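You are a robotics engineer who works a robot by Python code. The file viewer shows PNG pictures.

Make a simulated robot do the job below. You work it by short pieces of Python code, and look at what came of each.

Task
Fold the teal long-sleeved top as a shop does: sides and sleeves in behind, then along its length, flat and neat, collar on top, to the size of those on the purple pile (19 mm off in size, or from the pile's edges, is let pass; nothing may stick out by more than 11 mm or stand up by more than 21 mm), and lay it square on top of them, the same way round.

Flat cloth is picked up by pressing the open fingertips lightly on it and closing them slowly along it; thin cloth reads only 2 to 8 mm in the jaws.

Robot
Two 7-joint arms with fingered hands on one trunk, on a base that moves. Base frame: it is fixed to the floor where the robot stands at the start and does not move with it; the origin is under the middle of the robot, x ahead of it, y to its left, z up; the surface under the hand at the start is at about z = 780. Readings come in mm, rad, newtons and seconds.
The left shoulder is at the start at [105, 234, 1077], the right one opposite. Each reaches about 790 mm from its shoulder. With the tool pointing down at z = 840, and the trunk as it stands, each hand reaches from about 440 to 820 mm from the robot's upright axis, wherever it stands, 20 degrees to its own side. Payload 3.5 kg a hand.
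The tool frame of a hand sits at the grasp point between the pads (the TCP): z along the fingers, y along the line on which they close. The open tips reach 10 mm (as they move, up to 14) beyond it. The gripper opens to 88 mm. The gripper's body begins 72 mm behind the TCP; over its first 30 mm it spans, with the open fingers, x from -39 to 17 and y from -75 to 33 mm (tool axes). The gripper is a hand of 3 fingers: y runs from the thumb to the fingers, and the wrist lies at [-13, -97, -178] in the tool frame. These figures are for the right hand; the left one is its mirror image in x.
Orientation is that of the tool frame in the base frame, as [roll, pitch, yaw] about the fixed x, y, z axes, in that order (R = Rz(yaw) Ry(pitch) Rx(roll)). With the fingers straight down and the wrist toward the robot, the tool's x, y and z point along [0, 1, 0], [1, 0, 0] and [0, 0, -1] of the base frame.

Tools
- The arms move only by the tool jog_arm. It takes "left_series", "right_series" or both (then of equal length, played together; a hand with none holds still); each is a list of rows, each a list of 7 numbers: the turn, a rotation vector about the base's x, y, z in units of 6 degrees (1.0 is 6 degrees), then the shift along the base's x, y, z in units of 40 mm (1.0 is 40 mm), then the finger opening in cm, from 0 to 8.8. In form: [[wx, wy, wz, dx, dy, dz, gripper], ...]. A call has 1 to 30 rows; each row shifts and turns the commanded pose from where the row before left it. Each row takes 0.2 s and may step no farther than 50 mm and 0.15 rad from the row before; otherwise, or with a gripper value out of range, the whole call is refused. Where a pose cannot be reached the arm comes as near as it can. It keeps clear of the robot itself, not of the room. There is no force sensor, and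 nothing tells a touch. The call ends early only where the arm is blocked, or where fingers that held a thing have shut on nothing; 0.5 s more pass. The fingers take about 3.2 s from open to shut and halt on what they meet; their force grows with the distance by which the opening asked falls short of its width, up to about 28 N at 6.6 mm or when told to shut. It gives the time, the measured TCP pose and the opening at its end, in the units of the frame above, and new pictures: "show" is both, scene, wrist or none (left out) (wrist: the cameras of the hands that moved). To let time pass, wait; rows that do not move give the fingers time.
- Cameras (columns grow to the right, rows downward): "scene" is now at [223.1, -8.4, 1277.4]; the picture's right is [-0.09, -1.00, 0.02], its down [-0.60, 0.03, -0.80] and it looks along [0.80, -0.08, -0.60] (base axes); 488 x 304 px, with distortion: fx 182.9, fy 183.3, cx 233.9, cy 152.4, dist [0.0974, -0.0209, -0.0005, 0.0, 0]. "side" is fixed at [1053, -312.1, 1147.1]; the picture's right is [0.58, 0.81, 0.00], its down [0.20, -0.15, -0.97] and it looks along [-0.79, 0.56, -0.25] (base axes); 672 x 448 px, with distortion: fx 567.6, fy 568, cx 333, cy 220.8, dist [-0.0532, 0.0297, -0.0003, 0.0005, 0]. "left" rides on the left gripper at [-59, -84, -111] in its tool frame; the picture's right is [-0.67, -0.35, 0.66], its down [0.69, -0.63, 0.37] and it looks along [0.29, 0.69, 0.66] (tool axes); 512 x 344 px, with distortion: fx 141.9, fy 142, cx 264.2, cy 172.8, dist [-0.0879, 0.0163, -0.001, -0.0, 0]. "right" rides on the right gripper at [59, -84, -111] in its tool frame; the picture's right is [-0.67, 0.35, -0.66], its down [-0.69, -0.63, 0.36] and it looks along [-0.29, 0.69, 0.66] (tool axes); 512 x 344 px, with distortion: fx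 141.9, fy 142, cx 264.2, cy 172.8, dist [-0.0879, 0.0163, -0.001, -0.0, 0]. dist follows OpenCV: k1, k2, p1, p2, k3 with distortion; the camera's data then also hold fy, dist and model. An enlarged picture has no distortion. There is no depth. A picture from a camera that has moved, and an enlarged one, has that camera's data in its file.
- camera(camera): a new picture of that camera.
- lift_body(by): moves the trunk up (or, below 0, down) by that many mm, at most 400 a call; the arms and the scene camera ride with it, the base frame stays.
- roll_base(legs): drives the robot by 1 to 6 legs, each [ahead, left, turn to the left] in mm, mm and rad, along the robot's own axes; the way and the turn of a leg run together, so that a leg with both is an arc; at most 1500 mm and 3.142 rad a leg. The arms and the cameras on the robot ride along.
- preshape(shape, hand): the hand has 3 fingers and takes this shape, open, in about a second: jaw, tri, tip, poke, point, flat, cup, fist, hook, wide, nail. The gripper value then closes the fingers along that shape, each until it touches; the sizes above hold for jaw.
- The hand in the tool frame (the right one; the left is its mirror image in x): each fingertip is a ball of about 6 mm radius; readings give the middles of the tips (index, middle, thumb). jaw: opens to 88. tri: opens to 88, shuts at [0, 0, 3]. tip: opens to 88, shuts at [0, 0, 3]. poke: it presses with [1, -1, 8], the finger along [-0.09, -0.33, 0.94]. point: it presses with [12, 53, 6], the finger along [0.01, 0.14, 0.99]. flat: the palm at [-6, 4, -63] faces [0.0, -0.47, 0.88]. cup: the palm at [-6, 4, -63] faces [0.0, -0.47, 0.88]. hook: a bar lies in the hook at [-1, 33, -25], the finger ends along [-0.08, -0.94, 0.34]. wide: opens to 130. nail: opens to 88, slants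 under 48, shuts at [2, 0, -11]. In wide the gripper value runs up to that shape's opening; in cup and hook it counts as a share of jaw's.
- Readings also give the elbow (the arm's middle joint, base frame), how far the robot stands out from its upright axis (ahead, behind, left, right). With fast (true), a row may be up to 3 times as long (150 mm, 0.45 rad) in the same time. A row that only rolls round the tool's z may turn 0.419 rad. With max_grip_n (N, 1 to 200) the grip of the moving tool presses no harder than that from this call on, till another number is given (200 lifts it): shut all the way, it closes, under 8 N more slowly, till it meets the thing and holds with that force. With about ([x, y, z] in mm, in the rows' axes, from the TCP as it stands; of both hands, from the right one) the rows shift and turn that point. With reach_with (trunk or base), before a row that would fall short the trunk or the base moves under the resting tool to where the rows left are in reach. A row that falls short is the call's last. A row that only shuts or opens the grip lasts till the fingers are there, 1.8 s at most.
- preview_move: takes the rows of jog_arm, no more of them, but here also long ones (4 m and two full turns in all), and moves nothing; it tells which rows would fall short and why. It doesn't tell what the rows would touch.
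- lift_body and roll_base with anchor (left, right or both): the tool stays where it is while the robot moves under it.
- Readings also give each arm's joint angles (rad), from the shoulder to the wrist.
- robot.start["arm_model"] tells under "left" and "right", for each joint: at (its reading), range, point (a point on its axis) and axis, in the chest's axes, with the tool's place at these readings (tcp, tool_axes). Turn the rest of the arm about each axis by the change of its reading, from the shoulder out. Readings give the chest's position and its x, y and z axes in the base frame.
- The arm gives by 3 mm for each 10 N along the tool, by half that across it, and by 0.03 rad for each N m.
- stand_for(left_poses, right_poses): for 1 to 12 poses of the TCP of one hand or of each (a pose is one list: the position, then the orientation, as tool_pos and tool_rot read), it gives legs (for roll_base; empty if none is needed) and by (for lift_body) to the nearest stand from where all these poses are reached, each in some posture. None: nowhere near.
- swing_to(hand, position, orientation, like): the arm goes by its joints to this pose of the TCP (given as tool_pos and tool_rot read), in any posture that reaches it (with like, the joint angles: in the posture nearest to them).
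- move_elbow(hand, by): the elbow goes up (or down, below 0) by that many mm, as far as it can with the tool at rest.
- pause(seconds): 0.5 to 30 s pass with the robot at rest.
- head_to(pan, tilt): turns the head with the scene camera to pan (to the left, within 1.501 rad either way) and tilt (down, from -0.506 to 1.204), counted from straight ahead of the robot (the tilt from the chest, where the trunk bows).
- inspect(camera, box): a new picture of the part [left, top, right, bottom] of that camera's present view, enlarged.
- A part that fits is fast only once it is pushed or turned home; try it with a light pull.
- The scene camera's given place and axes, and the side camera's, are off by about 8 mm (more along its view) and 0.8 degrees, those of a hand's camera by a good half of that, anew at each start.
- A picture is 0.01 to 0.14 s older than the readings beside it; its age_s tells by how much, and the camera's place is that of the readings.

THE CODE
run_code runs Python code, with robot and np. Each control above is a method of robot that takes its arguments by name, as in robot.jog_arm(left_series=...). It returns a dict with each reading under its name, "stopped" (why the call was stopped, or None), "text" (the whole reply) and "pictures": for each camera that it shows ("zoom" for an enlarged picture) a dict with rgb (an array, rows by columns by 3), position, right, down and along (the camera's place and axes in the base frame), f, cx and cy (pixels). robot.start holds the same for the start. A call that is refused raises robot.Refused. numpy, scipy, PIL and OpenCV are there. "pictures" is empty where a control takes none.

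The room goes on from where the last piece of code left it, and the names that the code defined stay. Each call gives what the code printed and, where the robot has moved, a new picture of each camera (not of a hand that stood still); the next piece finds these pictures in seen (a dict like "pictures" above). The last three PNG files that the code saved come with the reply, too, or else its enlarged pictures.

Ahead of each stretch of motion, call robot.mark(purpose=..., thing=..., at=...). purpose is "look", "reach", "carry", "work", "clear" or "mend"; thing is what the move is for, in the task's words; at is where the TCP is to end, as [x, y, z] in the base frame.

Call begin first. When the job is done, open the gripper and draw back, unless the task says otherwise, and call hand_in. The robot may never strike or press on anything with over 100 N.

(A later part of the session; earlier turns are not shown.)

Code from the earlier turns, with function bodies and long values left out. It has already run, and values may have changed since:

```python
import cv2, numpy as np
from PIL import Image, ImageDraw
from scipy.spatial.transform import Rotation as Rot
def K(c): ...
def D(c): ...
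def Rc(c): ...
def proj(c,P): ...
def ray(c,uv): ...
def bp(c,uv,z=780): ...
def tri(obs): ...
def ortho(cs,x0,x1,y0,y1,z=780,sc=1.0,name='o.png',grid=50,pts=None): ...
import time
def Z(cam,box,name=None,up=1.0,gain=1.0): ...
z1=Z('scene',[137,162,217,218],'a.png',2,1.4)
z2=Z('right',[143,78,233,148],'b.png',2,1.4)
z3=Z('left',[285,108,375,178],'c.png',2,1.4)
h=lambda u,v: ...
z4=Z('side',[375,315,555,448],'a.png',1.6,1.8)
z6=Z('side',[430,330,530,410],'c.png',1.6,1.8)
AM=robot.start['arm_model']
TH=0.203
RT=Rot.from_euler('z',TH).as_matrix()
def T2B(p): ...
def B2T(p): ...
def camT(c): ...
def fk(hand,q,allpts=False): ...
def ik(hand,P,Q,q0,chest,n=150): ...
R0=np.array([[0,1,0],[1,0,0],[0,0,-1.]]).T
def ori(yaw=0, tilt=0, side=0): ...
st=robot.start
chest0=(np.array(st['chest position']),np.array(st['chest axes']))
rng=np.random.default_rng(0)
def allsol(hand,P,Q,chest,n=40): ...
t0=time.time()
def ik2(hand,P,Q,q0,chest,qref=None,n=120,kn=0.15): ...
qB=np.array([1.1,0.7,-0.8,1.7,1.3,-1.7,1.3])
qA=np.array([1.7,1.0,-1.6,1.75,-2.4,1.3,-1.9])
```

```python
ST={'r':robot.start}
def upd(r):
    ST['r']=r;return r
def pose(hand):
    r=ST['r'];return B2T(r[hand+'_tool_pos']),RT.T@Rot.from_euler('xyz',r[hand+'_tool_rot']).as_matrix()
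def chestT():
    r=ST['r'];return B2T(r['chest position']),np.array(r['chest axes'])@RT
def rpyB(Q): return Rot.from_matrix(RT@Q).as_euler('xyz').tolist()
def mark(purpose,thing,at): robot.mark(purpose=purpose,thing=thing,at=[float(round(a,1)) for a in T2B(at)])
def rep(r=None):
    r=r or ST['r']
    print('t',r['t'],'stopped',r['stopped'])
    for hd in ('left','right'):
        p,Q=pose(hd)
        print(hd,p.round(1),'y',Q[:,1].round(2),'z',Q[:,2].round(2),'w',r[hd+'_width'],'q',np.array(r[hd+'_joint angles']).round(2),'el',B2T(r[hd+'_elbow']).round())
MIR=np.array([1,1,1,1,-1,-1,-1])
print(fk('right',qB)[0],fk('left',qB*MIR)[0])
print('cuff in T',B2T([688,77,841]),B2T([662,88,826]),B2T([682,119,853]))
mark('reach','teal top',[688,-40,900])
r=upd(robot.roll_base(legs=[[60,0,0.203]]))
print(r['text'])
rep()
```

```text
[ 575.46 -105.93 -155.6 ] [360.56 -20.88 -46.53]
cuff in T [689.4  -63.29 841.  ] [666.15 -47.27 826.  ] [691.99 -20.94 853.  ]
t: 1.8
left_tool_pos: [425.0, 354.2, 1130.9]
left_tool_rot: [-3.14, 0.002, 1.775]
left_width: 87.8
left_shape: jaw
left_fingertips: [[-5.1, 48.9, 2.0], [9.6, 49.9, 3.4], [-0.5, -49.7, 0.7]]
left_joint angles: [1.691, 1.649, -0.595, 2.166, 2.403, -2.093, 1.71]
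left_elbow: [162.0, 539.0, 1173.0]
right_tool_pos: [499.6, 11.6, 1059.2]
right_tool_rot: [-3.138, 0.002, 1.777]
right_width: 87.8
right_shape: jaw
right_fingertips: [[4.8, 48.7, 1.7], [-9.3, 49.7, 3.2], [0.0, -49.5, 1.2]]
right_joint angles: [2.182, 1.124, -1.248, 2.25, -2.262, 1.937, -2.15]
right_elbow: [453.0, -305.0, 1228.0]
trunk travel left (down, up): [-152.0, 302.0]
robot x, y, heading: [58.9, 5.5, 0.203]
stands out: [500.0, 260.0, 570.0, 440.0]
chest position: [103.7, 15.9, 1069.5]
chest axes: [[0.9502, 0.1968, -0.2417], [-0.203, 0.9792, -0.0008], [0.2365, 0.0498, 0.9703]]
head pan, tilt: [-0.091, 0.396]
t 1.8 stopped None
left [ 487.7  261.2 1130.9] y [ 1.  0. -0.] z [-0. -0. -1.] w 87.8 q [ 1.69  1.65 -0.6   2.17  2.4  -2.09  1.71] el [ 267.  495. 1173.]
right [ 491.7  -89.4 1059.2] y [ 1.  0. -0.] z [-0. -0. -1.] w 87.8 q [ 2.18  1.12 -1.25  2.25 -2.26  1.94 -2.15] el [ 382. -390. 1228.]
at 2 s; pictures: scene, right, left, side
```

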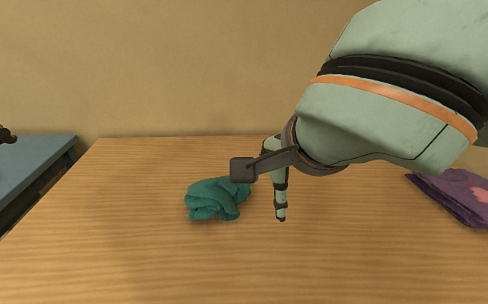

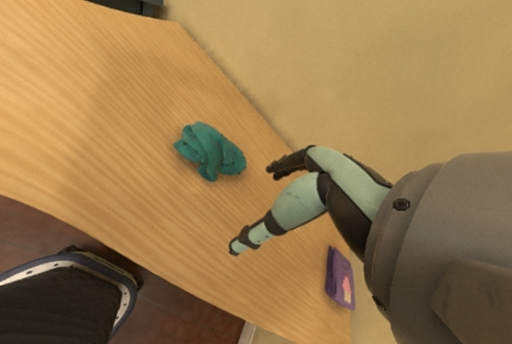

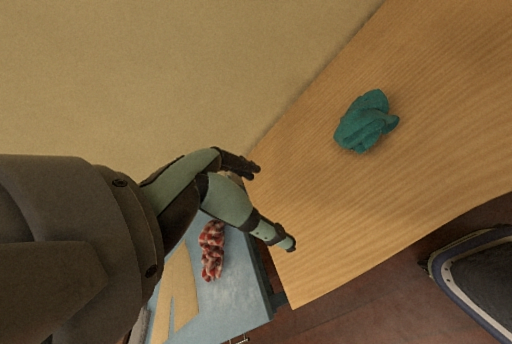

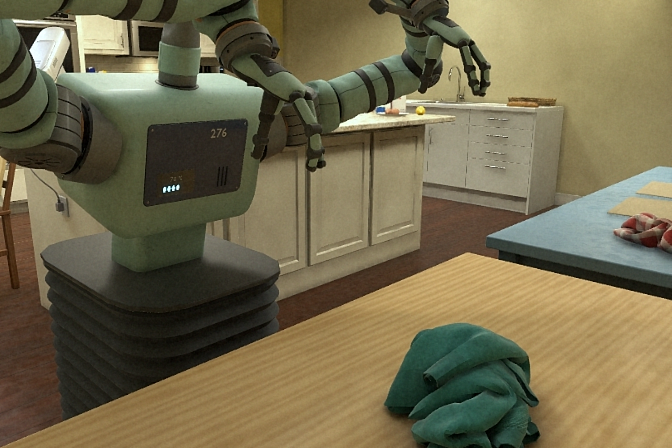

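```python
import itertools
pr,Qr=fk('right',qB)
best=[]
for sg in itertools.product([1,-1],repeat=5):
    m=np.r_[1,1,sg]
    p,Q=fk('left',qB*m)
    best.append((np.linalg.norm(p-pr*[1,-1,1]),m))
print(sorted(best,key=lambda a:a[0])[:3])
S=allsol('left',[600,150,785],ori(0),chest0,30)
for q,e,m in sorted(S,key=lambda s:(np.sign(s[0][5]),s[1][2])): print(q,e.round(),round(m,2))
def ZT(*a,**k): return camT(Z(*a,**k))
p1=ZT('scene',[395,155,488,235],'a.png',2,1.3)
p2=ZT('right',[300,238,385,318],'b.png',2,1.3)
p3=ZT('right',[165,115,255,185],'c.png',2,1.3)
```

```text
[(np.float64(1.2180031116616177), array([1, 1, 1, 1, 1, 1, 1])), (np.float64(61.651318957963895), array([ 1,  1,  1,  1,  1,  1, -1])), (np.float64(219.52586149049554), array([ 1,  1, -1, -1, -1, -1,  1]))]
[ 0.87 -0.37  0.43  1.73  0.14 -1.79  0.33] [250. 110. 837.] 0.03
[ 0.87 -0.38  0.44  1.73  0.13 -1.78  0.32] [250. 108. 838.] 0.03
[ 0.87  0.51 -0.45  1.73  0.92 -1.84  1.28] [299. 338. 862.] 0.78
[ 1.76  0.96 -1.81  1.75  1.13 -1.05  1.86] [ 371.  375. 1104.] 0.75
[ 1.82  0.94 -1.9   1.75  1.13 -1.    1.89] [ 374.  368. 1117.] 0.67
[ 2.12  0.77 -2.35  1.74  1.05 -0.7   2.13] [ 382.  306. 1180.] 0.22
[ 0.79  0.23 -0.17  1.72  2.61  1.93  2.91] [277. 271. 823.] 0.09
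[ 0.87 -0.38  0.45  1.73  2.16  1.78  2.35] [250. 107. 839.] 0.02
[ 0.88 -0.39  0.46  1.73  2.16  1.78  2.34] [250. 105. 840.] 0.01
[ 1.26  0.91 -1.11  1.75 -2.86  1.45 -2.36] [344. 400. 990.] 0.0
[ 1.26  0.91 -1.11  1.75 -2.86  1.45 -2.36] [344. 400. 990.] 0.0
[ 2.01  0.86 -2.16  1.75 -2.48  0.83 -1.56] [ 379.  337. 1155.] 0.38
at 2 s; pictures: a.png, b.png, c.png
```

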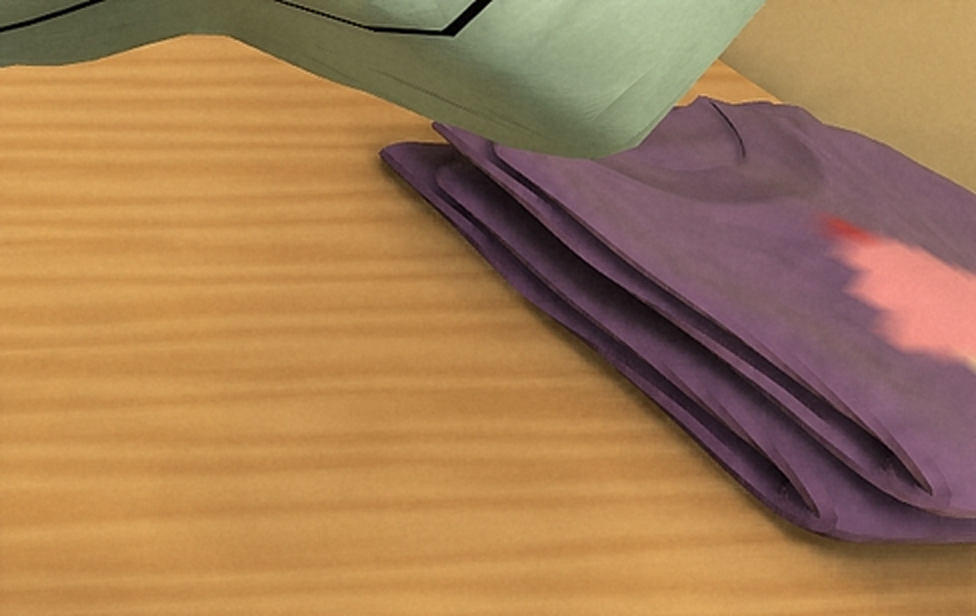

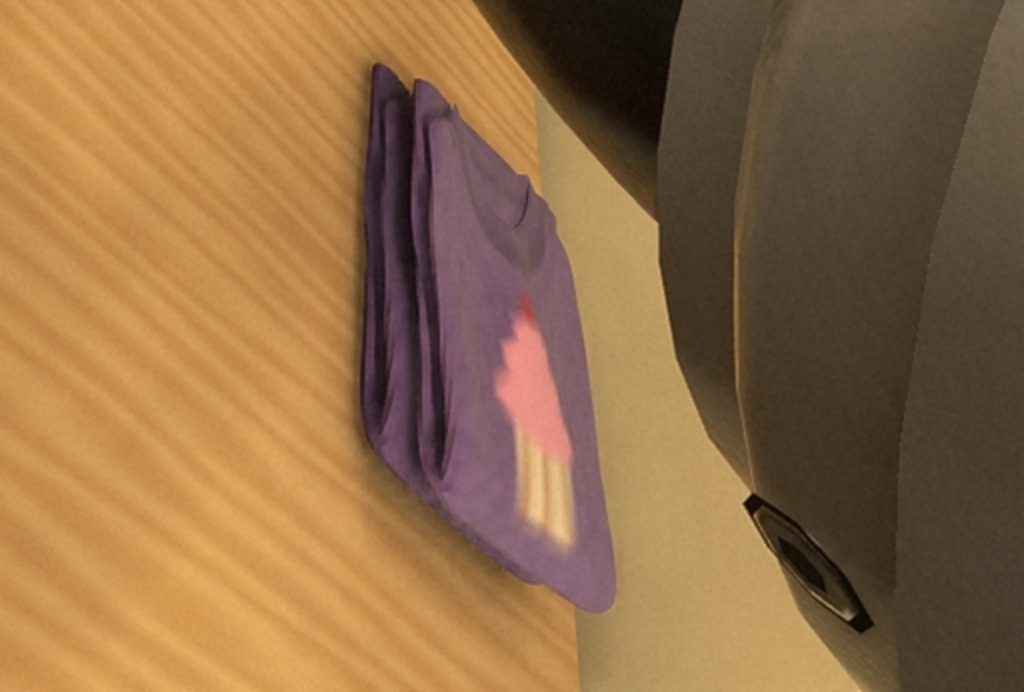

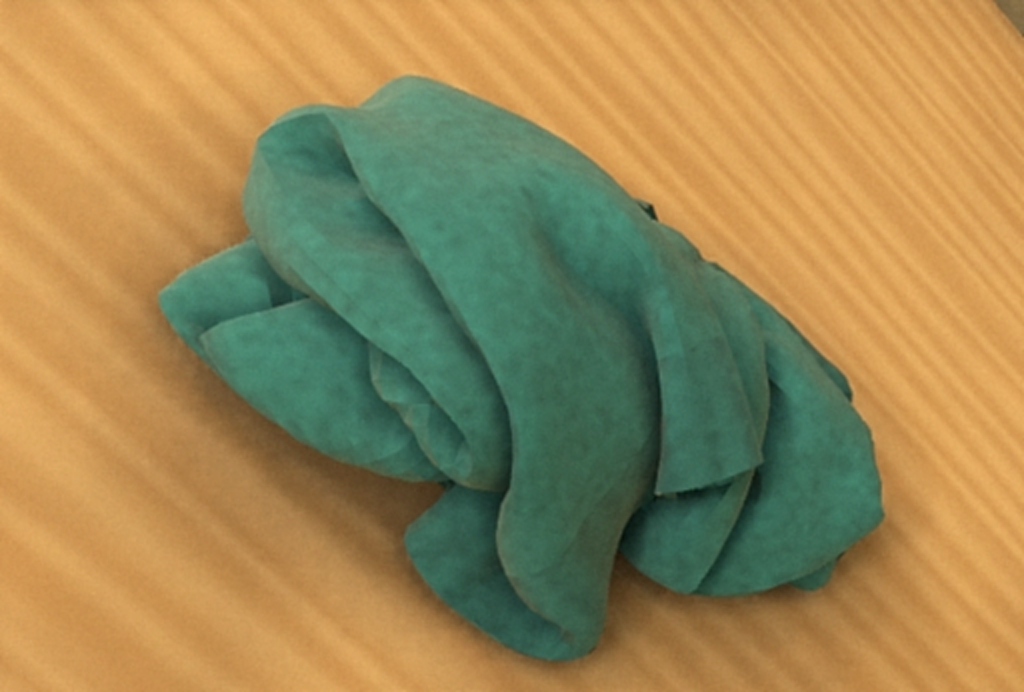

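```python
Qg=ori(5)
pre=np.array([676,-50,960.])
q,ep,er,m,el=ik2('right',pre,Qg,qB,chestT(),np.array([1.3,0.9,-0.9,1.7,1.3,-1.7,1.3]))
print(q,ep,er,m,el)
mark('reach','teal top',[680,-45,835])
try:
    r=upd(robot.swing_to(hand='right',position=T2B(pre).tolist(),orientation=rpyB(Qg),like=q.tolist()))
    rep()
except robot.Refused as e: print('refused',e)
```

```text
[ 1.6   0.67 -0.92  1.58  1.51 -1.89  1.64] 2.1671553440683058e-13 1.224261262950351e-15 0.9299225064137706 [ 456.24 -317.06 1056.83]
t 6.9 stopped None
left [ 488.1  261.4 1130.6] y [ 1.  0. -0.] z [-0. -0. -1.] w 87.8 q [ 1.69  1.65 -0.59  2.17  2.4  -2.09  1.71] el [ 267.  495. 1174.]
right [676.3 -50.5 960.2] y [1.   0.09 0.  ] z [ 0. -0. -1.] w 87.8 q [ 1.61  0.69 -0.93  1.6   1.52 -1.89  1.65] el [ 455. -320. 1061.]
at 7 s; pictures: scene, right, side
```

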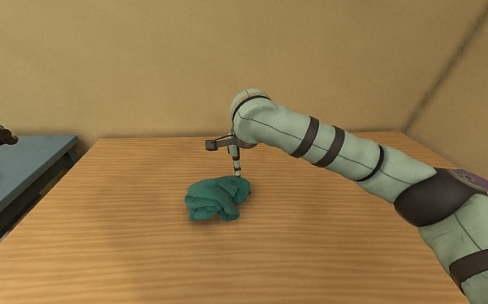

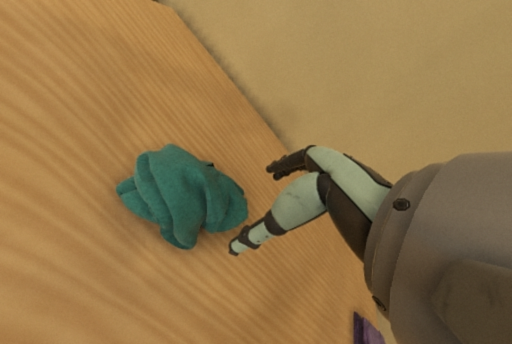

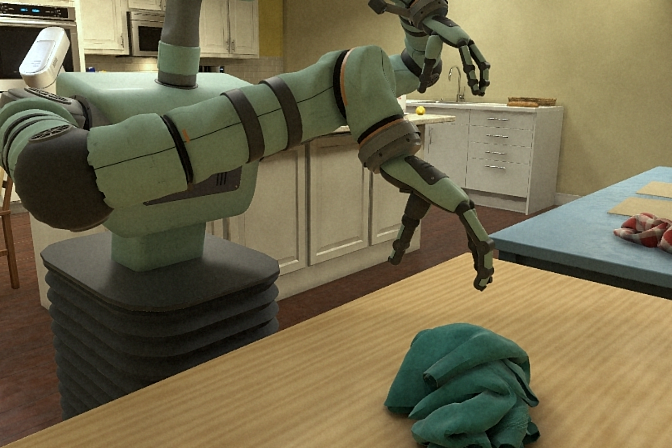

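```python
def tips(hand):
    p,Q=pose(hand);return p+np.array(ST['r'][hand+'_fingertips'])@Q.T
def show(c,name,pts=None,up=2,gain=1.3,lines=None):
    im=np.clip(c['rgb'].astype(float)*gain,0,255).astype(np.uint8)
    im=cv2.resize(im,None,fx=up,fy=up,interpolation=cv2.INTER_CUBIC)
    if pts is not None:
        for u,v in proj(c,pts):
            if u>-1e3: cv2.circle(im,(int(round((u+.5)*up-.5)),int(round((v+.5)*up-.5))),3,(255,0,0),-1)
    if lines is not None:
        for ln in lines:
            uv=(proj(c,ln)+.5)*up-.5
            cv2.polylines(im,[uv.round().astype(np.int32)],False,(255,255,0),1)
    Image.fromarray(im).save(name)
a1=ZT('right',[150,135,310,265]);show(a1,'a.png',tips('right'))
a2=ZT('side',[360,220,560,400]);show(a2,'b.png',tips('right'),up=1.6,gain=1.6)
a3=ZT('scene',[180,150,280,225]);show(a3,'c.png',tips('right'))
print(a1['rgb'].shape,a2['rgb'].shape,a3['rgb'].shape)
```

```text
(346, 512, 3) (448, 672, 3) (308, 488, 3)
at 7 s; pictures: a.png, b.png, c.png
```

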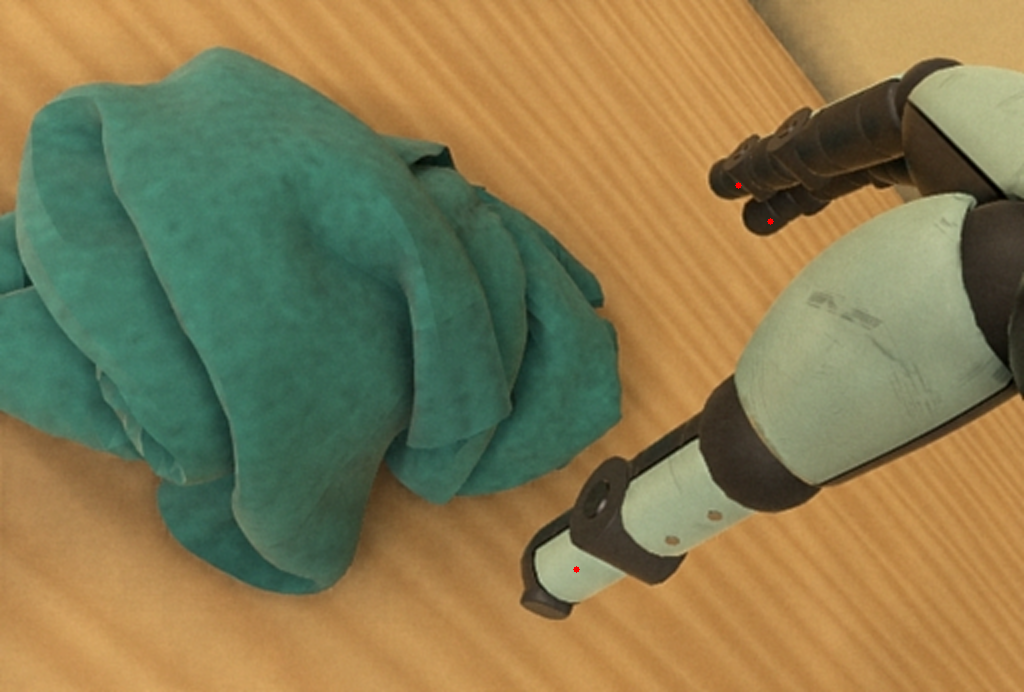

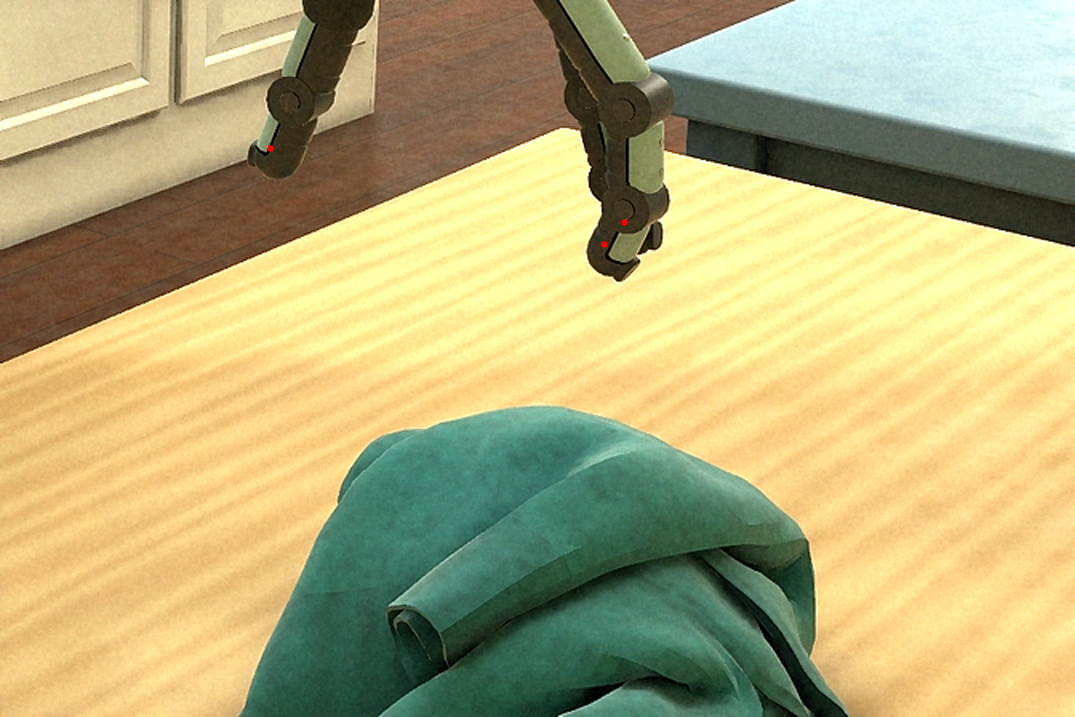

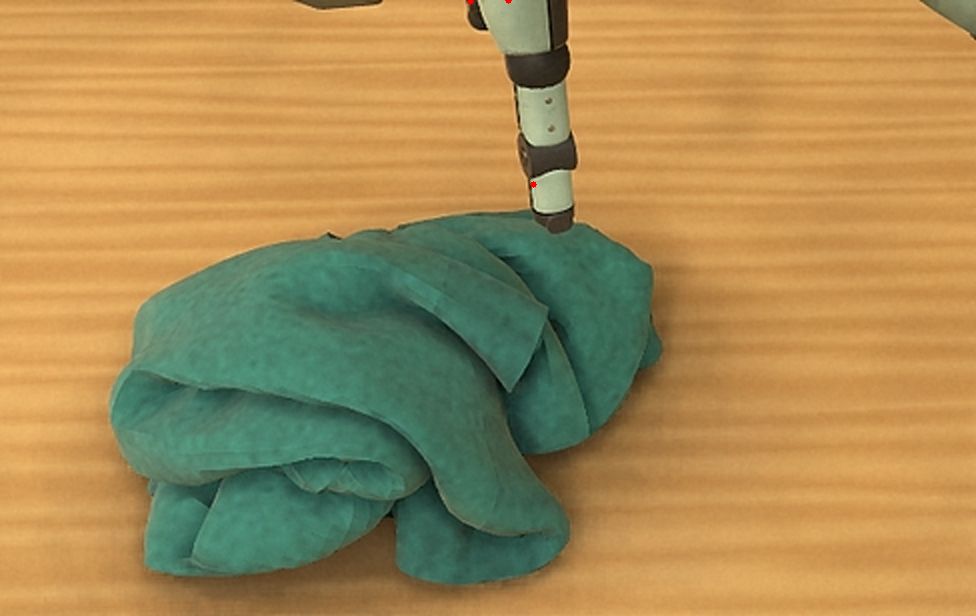

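```python
hh=lambda u,v,s=1.6:((u+.5)/s-.5,(v+.5)/s-.5)
Z1,Z2,Z3,Z6,Z4=[camT(c) for c in (z1,z2,z3,z6,z4)]
print('B',tri([(p3,h(657,494)),(a1,h(408,446)),(Z2,h(663,468)),(Z3,h(542,272))]))
print('B+side',tri([(p3,h(657,494)),(a1,h(408,446)),(a2,hh(388,609))]))
print('A',tri([(p3,h(762,460)),(a1,h(511,410)),(Z2,h(757,433))]))
print('A+side',tri([(p3,h(762,460)),(a1,h(511,410)),(a2,hh(441,631))]))
print('A+side',tri([(p3,h(762,460)),(a1,h(511,410)),(a2,hh(420,610))]))
print('F',tri([(p3,h(668,345)),(a1,h(420,328)),(Z3,h(415,265))]))
print('F+side',tri([(p3,h(668,345)),(a1,h(420,328)),(a2,hh(516,513))]))
print('C',tri([(p3,h(160,297)),(Z2,h(130,297)),(Z3,h(433,657))]))
print('E',tri([(p3,h(697,593)),(a1,h(445,503)),(Z2,h(720,575)),(Z3,h(620,250))]))
print('E+side',tri([(p3,h(697,593)),(a1,h(445,503)),(Z4,hh(231,550))]))
```

```text
B (array([668.82, -46.71, 824.53]), [1.0402632559830969, 1.9515247755920464, 0.729545063372338, 2.964425254266714])
B+side (array([664.39, -46.5 , 831.74]), [1.197209252904252, 0.4991726984389466, 0.7450636810773306])
A (array([691.74, -62.82, 842.92]), [1.0666606807239567, 0.1820695832043816, 1.0800638096426032])
A+side (array([691.95, -62.96, 843.55]), [0.4710148407582399, 0.5205116616181019, 0.14092346486466412])
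A+side (array([687.83, -62.67, 848.26]), [0.497012668436579, 1.8470727757073557, 2.2493648287594756])
F (array([682.56, -17.9 , 864.52]), [1.5011211678675693, 2.046575853502597, 3.499232508939119])
F+side (array([685.42, -18.62, 858.03]), [0.882443349813797, 1.9823930886888248, 1.2261508792074907])
C (array([628.45,  85.83, 789.41]), [0.9826710947524288, 0.8202777796899222, 1.663295162594305])
E (array([673.67, -79.19, 791.01]), [2.6629999416774783, 1.914430714670422, 0.4350857390356558, 2.872480166885893])
E+side (array([670.65, -79.63, 796.33]), [1.384248290650384, 1.4193329582010266, 0.1291445097346006])
at 7 s; pictures: none, as the robot has not moved
```

```python
from scipy.spatial.transform import Slerp
from scipy.interpolate import PchipInterpolator
GR={'left':8.8,'right':8.8}
CMD={}
def sync(hand=None):
    for hd in ([hand] if hand else ['left','right']): CMD[hd]=pose(hd)
sync()
def plan(L=None,R=None,v=36,w=0.12,n=None,ease=True,smooth=True):
    W={k:x for k,x in (('left',L),('right',R)) if x is not None}
    m=len(next(iter(W.values())))
    K_={}
    for hd,ws in W.items():
        p,Q=CMD[hd];g=GR[hd];ks=[(np.array(p,float),Q,g)]
        for wp in ws:
            wp=tuple(wp)+(None,)*(3-len(wp))
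            p=p if wp[0] is None else np.array(wp[0],float);Q=Q if wp[1] is None else wp[1];g=g if wp[2] is None else wp[2]
            ks.append((p,Q,g))
        K_[hd]=ks
    vs=np.broadcast_to(v,(m,))
    dur=[max(0.3,max(max(np.linalg.norm(ks[i+1][0]-ks[i][0])/vs[i],Rot.from_matrix(ks[i+1][1]@ks[i][1].T).magnitude()/w,abs(ks[i+1][2]-ks[i][2])/1.0) for ks in K_.values())) for i in range(m)]
    tk=np.r_[0,np.cumsum(dur)]
    N=n or int(np.ceil(tk[-1]+(1.5 if ease else 0)))
    while True:
        u=np.arange(N+1)/N
        if ease and N>2:
            vv=np.minimum(1,np.minimum(np.arange(N)+1,N-np.arange(N))/2.5);u=np.r_[0,np.cumsum(vv)]/vv.sum()
        ts=np.clip(u*tk[-1],0,tk[-1]);out={};ok=True
        for hd,ks in K_.items():
            Ps=np.array([k[0] for k in ks])
            P=PchipInterpolator(tk,Ps)(ts) if (smooth and m>1) else np.array([np.interp(ts,tk,Ps[:,j]) for j in range(3)]).T
            Qs=Slerp(tk,Rot.from_matrix([k[1] for k in ks]))(ts).as_matrix()
            G=np.interp(ts,tk,[k[2] for k in ks])
            out[hd]=(P,Qs,G)
            if np.linalg.norm(np.diff(P,axis=0),axis=1).max()>49 or max(Rot.from_matrix(Qs[i+1]@Qs[i].T).magnitude() for i in range(N))>0.147: ok=False
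        if ok: return out
        N+=1
def torows(tr):
    P,Qs,G=tr
    return [list(map(float,np.r_[T2B(Rot.from_matrix(Qs[i+1]@Qs[i].T).as_rotvec())/np.radians(6),T2B(P[i+1]-P[i])/40,np.clip(G[i+1],0,8.8)])) for i in range(len(P)-1)]
def play(tr,show='none',**kw):
    rows={hd:torows(t) for hd,t in tr.items()};N=len(next(iter(rows.values())))
    for a in range(0,N,30):
        b=min(N,a+30)
        r=upd(robot.jog_arm(**{hd+'_series':x[a:b] for hd,x in rows.items()},show=show,**kw))
        bad=r['stopped'] is not None
        for hd,t in tr.items():
            CMD[hd]=(t[0][b],t[1][b]);GR[hd]=float(t[2][b])
            e=pose(hd)[0]-CMD[hd][0];ea=Rot.from_matrix(pose(hd)[1]@CMD[hd][1].T).magnitude()
            if b==N or bad: print(hd,'at',pose(hd)[0].round(1),'err',e.round(1),round(ea,3),'w',r[hd+'_width'],'t',r['t'])
            if np.linalg.norm(e)>10 or ea>0.08: bad=True
        if bad:
            print('STOP',r['stopped'],r['text'][:500]);sync();raise RuntimeError('move fell short')
    return r
def go(L=None,R=None,v=36,w=0.12,n=None,ease=True,smooth=True,**kw):
    return play(plan(L,R,v,w,n,ease,smooth),**kw)
def prev(tr):
    rows={hd:torows(t) for hd,t in tr.items()};N=len(next(iter(rows.values())))
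    if N>30:
        idx=np.unique(np.linspace(0,N,31).round().astype(int))
        rows={hd:torows(tuple(x[idx] for x in t)) for hd,t in tr.items()}
    r=robot.preview_move(**{hd+'_series':x for hd,x in rows.items()});print(N,'rows:',r['text'][:900])
def grip(L=None,R=None,n=1,**kw):
    a={}
    for hd,g in (('left',L),('right',R)):
        if g is not None: a[hd+'_series']=[[0,0,0,0,0,0,float(g)]]*n;GR[hd]=float(g)
    r=upd(robot.jog_arm(**a,**kw));print('grip',{k:r[k[:-7]+'_width'] for k in a},r['stopped'],'t',r['t']);return r
mark('reach','teal top',[682,-40,841])
go(R=[([682,-41,885],ori(-20),4.4),([682,-41,841],None,4.4)],v=[20,14])
a1=ZT('right',[170,135,330,265]);show(a1,'a.png',tips('right'))
a2=ZT('side',[380,290,540,430]);show(a2,'b.png',tips('right'),up=1.6,gain=1.6)
```

```text
right at [681.5 -40.4 841.1] err [-0.5  0.6  0.1] 0.006 w 43.2 t 9.2
at 9 s; pictures: scene, right, side, a.png, b.png
```

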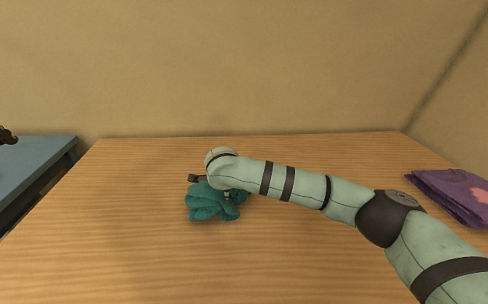

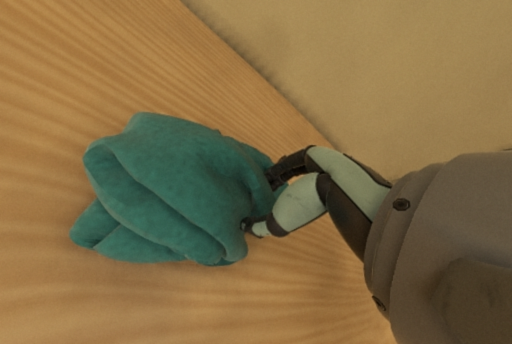

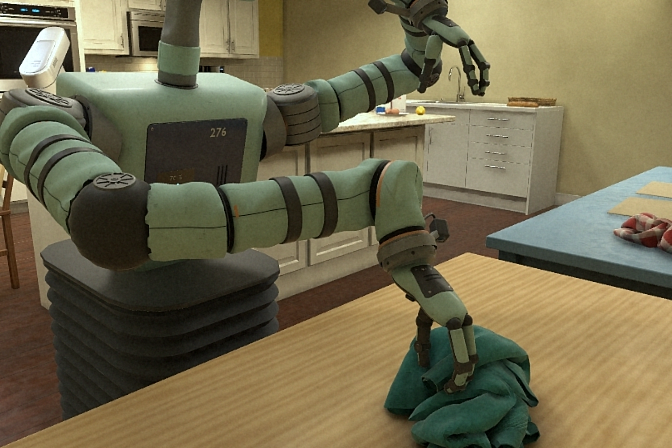

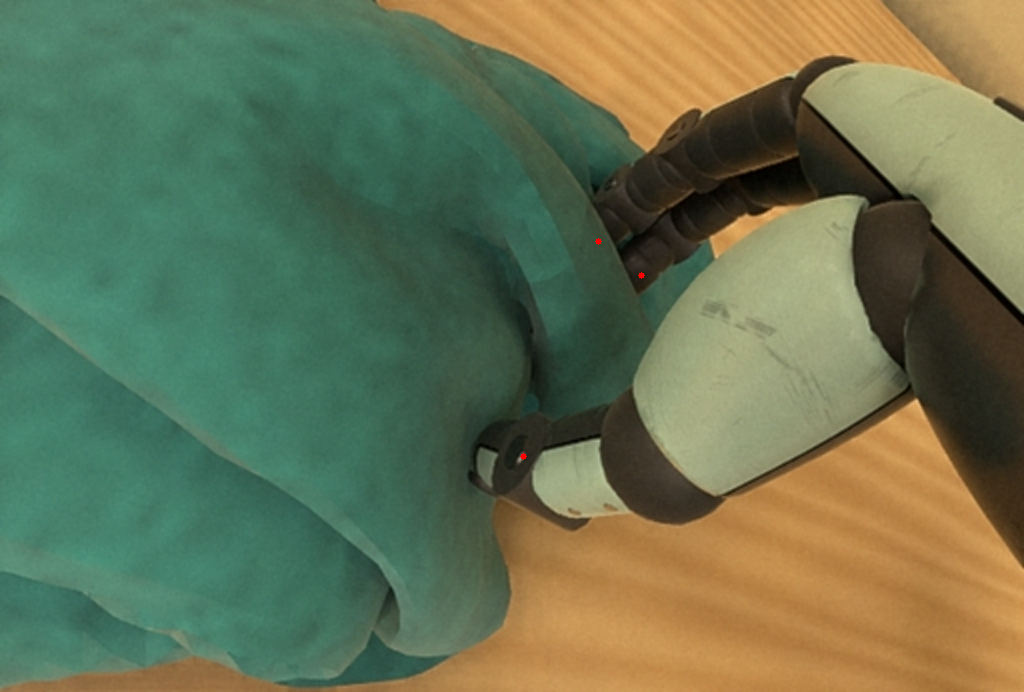

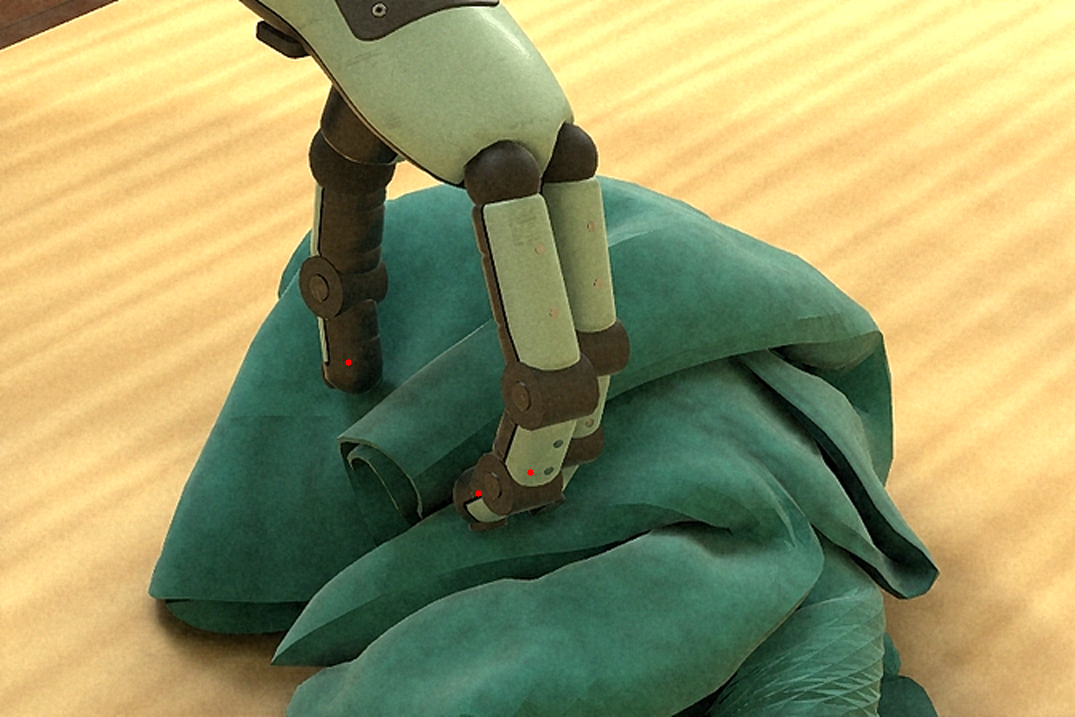

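```python
grip(R=0)
if ST['r']['right_width']>12: grip(R=0)
mark('work','teal top',[680,-60,1130])
go(R=[([682,-45,900],None),([680,-60,1130],ori(0,25))],v=[16,26])
rep()
```

```text
grip {'right_series': 0.0} None t 12.1
right at [ 680.   -60.  1130.9] err [-0.  -0.   0.9] 0.005 w 0.0 t 15.6
t 15.6 stopped None
left [ 488.1  261.4 1130.6] y [ 1.  0. -0.] z [-0. -0. -1.] w 87.8 q [ 1.69  1.65 -0.59  2.17  2.4  -2.09  1.71] el [ 267.  495. 1174.]
right [ 680.   -60.  1130.9] y [ 0.91 -0.    0.42] z [ 0.42 -0.   -0.91] w 0.0 q [ 1.83  0.78 -0.87  1.74  1.4  -2.02  1.82] el [ 448. -327. 1136.]
at 16 s; pictures: scene, right, side
```

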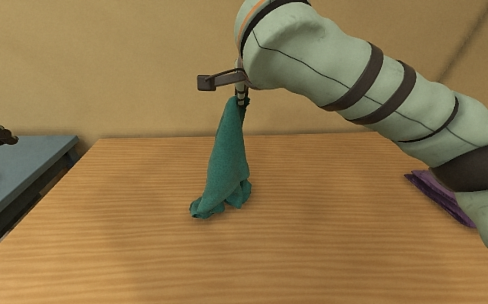

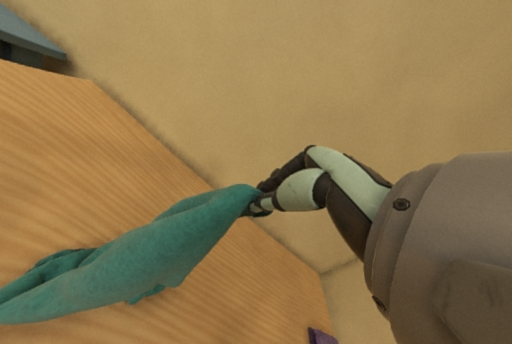

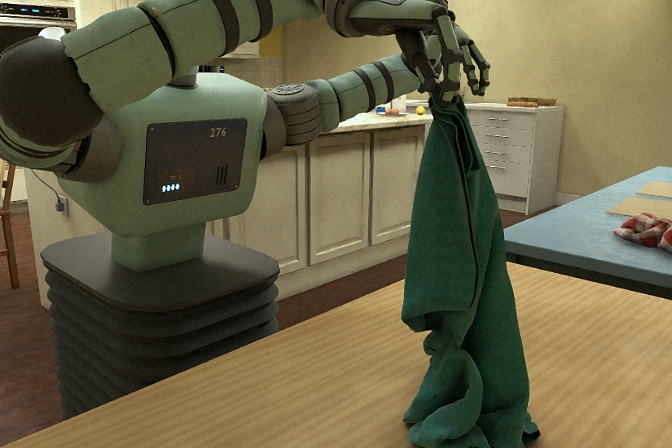

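```python
a2=ZT('side',[340,70,600,260]);show(a2,'a.png',None,up=1.6,gain=2.0)
a2b=ZT('side',[340,250,600,448]);show(a2b,'b.png',None,up=1.6,gain=2.0)
a3=ZT('scene',[130,80,330,230]);show(a3,'c.png',None,gain=1.5)
```

```text
at 17 s; pictures: a.png, b.png, c.png
```

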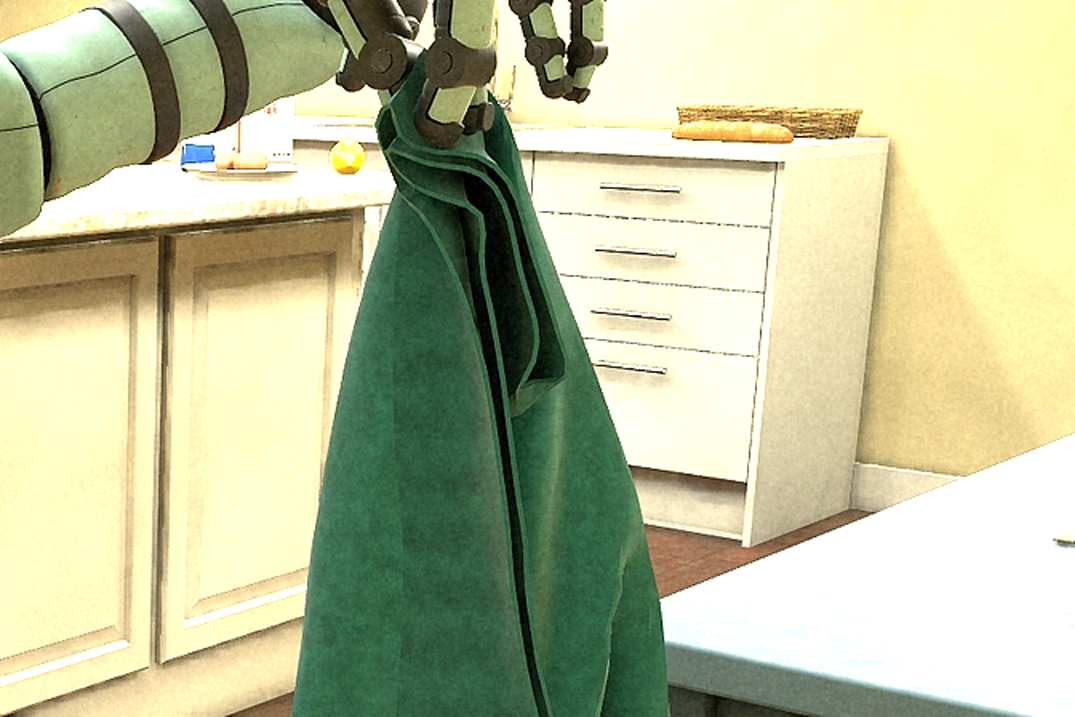

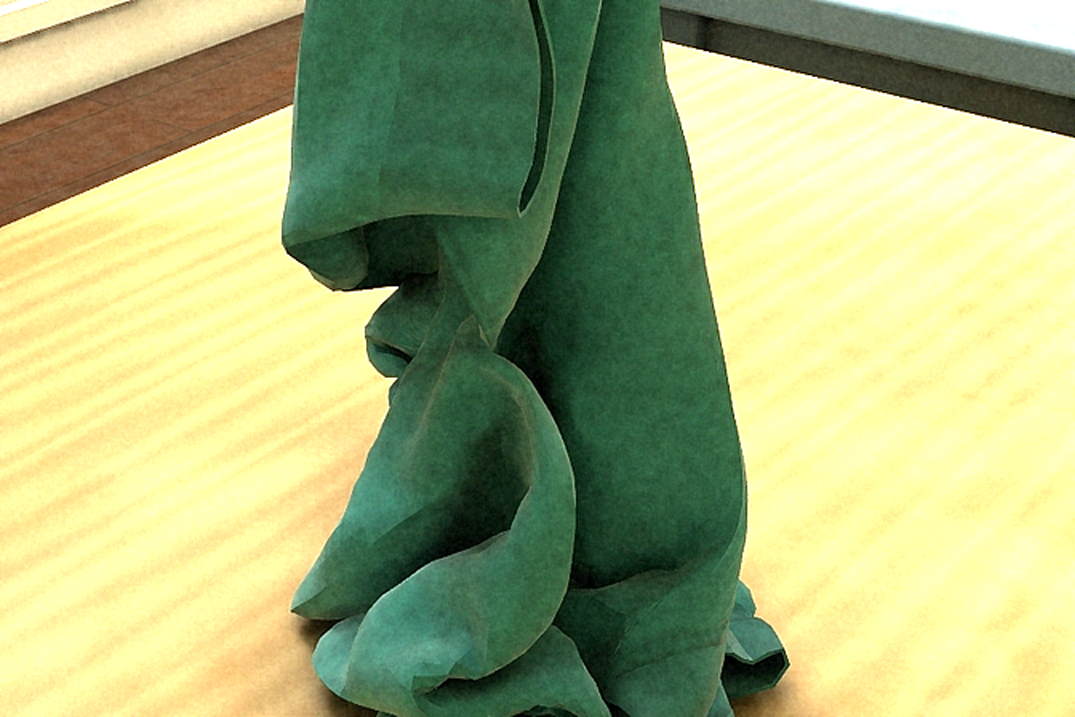

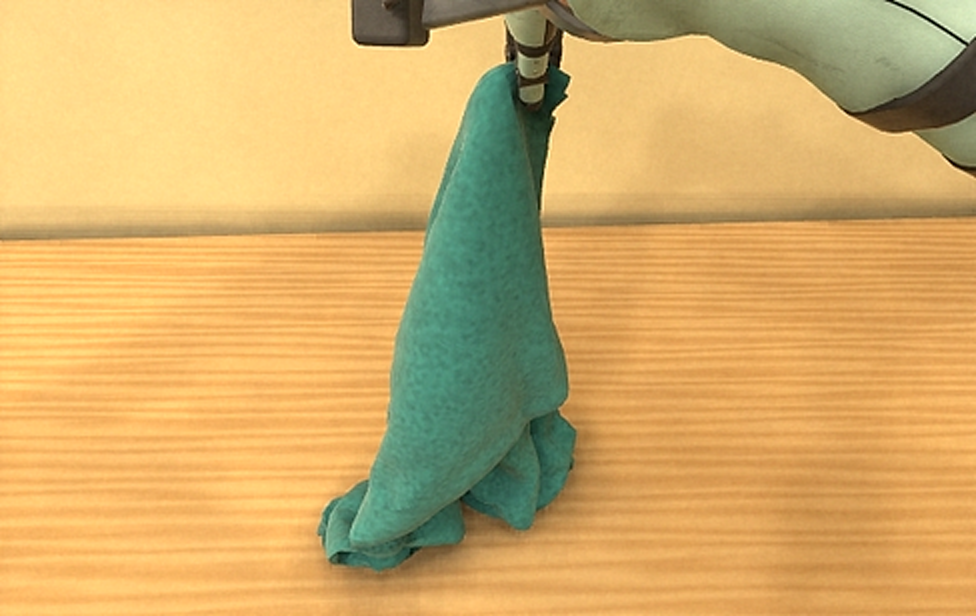

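```python
mark('work','teal top',[660,-60,1440])
tr=plan(R=[([660,-60,1440],ori(15,60))],v=26)
prev(tr)
play(tr);rep()
```

```text
14 rows: every row is in reach
right fingertips at the last pose, as now bent (base frame): [[660.0, 83.0, 1441.0], [669.0, 69.0, 1441.0], [658.0, 75.0, 1432.0]]
right at [ 660.4  -59.5 1440.3] err [0.4 0.5 0.3] 0.006 w 0.0 t 20.6
t 20.6 stopped None
left [ 488.2  261.2 1130.5] y [ 1.  0. -0.] z [-0. -0. -1.] w 87.8 q [ 1.69  1.65 -0.59  2.17  2.4  -2.09  1.71] el [ 267.  495. 1174.]
right [ 660.4  -59.5 1440.3] y [0.49 0.13 0.86] z [ 0.83  0.23 -0.5 ] w 0.0 q [ 2.16  0.8  -0.63  1.42  1.08 -1.46  1.18] el [ 418. -310. 1232.]
at 21 s; pictures: scene, right, side
```

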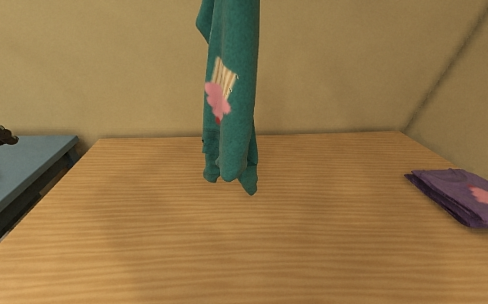

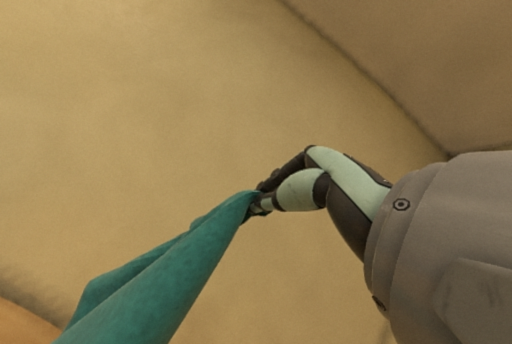

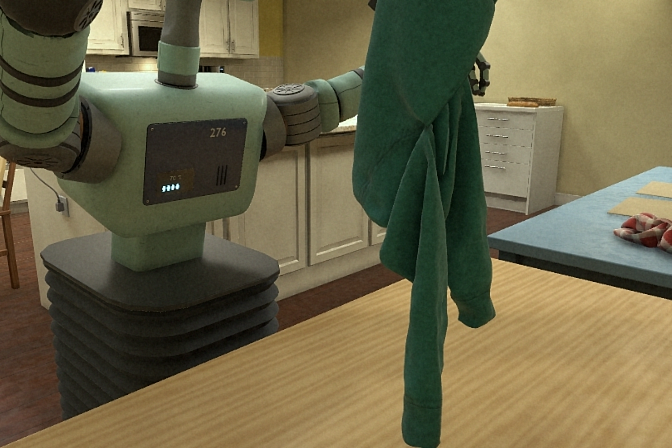

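```python
mark('look','teal top',pose('right')[0])
r=upd(robot.head_to(pan=-0.05,tilt=-0.08))
c=camT(robot.camera(camera='left')['pictures']['left']);show(c,'a.png',None,up=2,gain=1.3)
b1=ZT('scene',[130,20,350,160]);show(b1,'b.png',None,gain=1.6)
b2=ZT('scene',[130,150,350,290]);show(b2,'c.png',None,gain=1.6)
```

```text
at 23 s; pictures: scene, side, a.png, b.png, c.png
```

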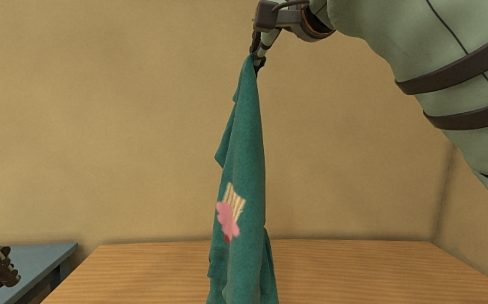

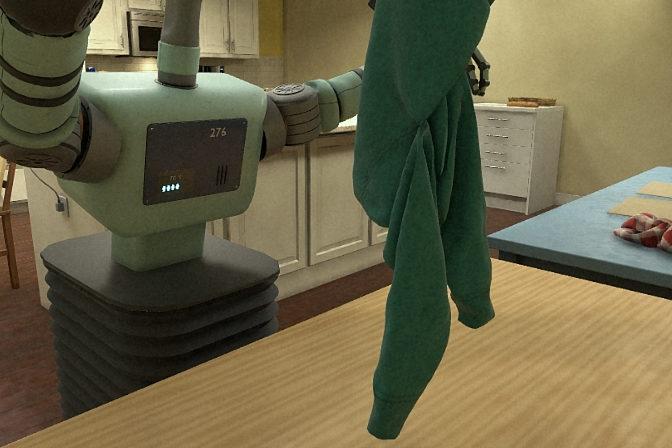

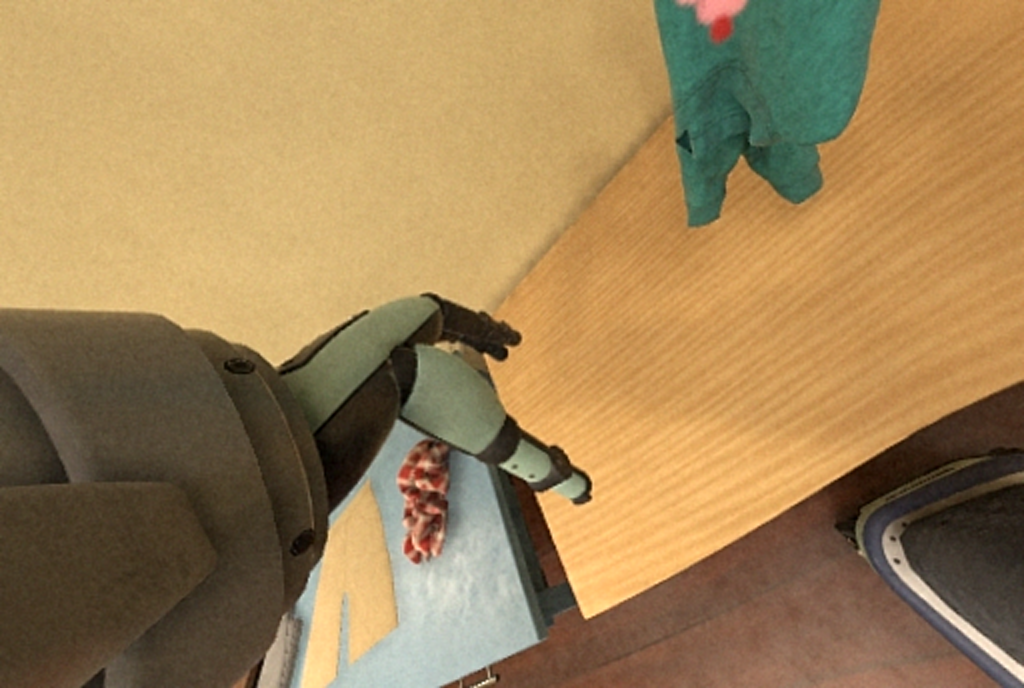

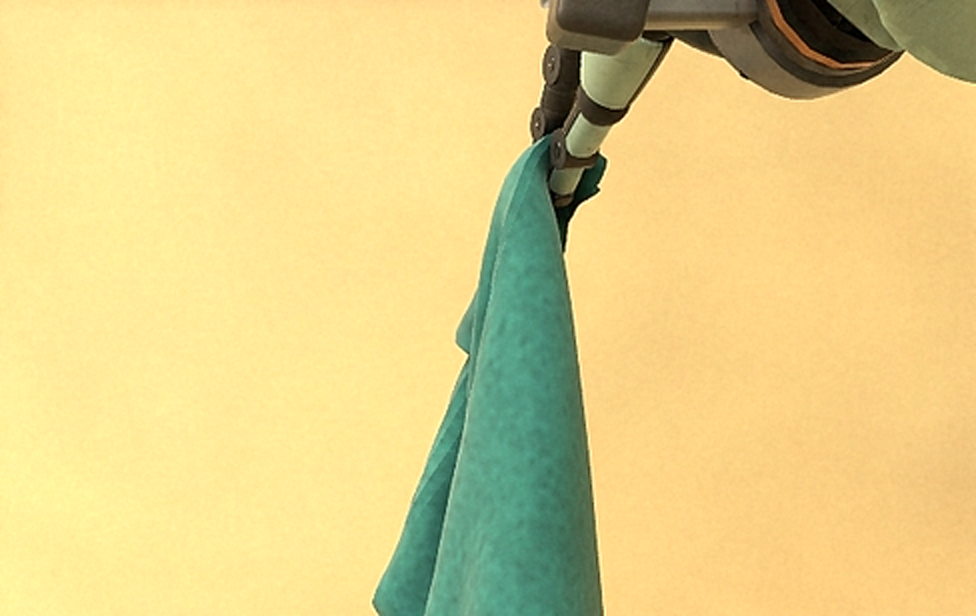

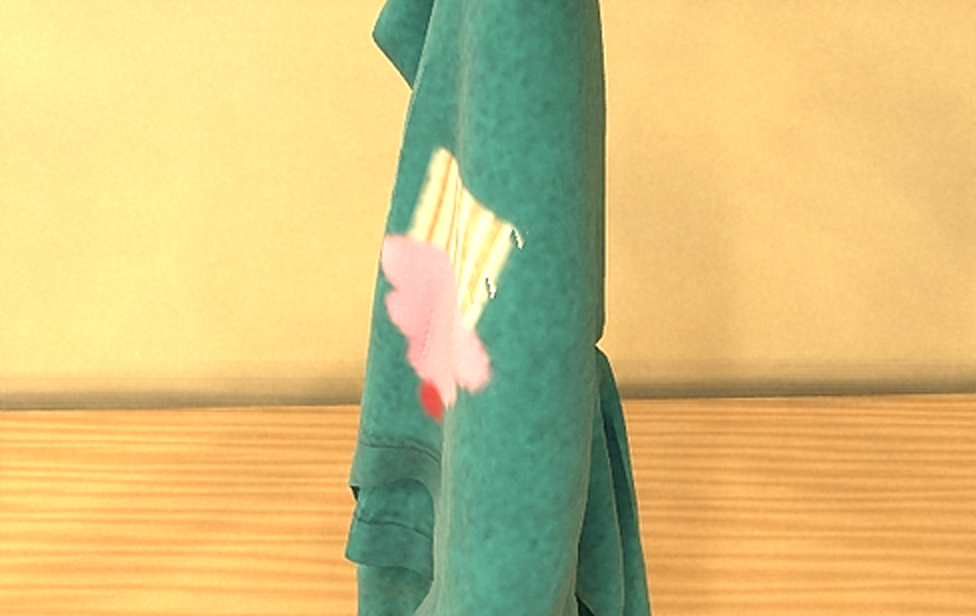

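```python
b1=ZT('scene',[170,70,310,200]);show(b1,'a.png',None,gain=1.6)
b2=ZT('right',[40,190,260,344]);show(b2,'b.png',None,gain=1.8)
b3=ZT('side',[340,0,540,140]);show(b3,'c.png',None,up=1.6,gain=2.0)
```

```text
at 25 s; pictures: a.png, b.png, c.png
```

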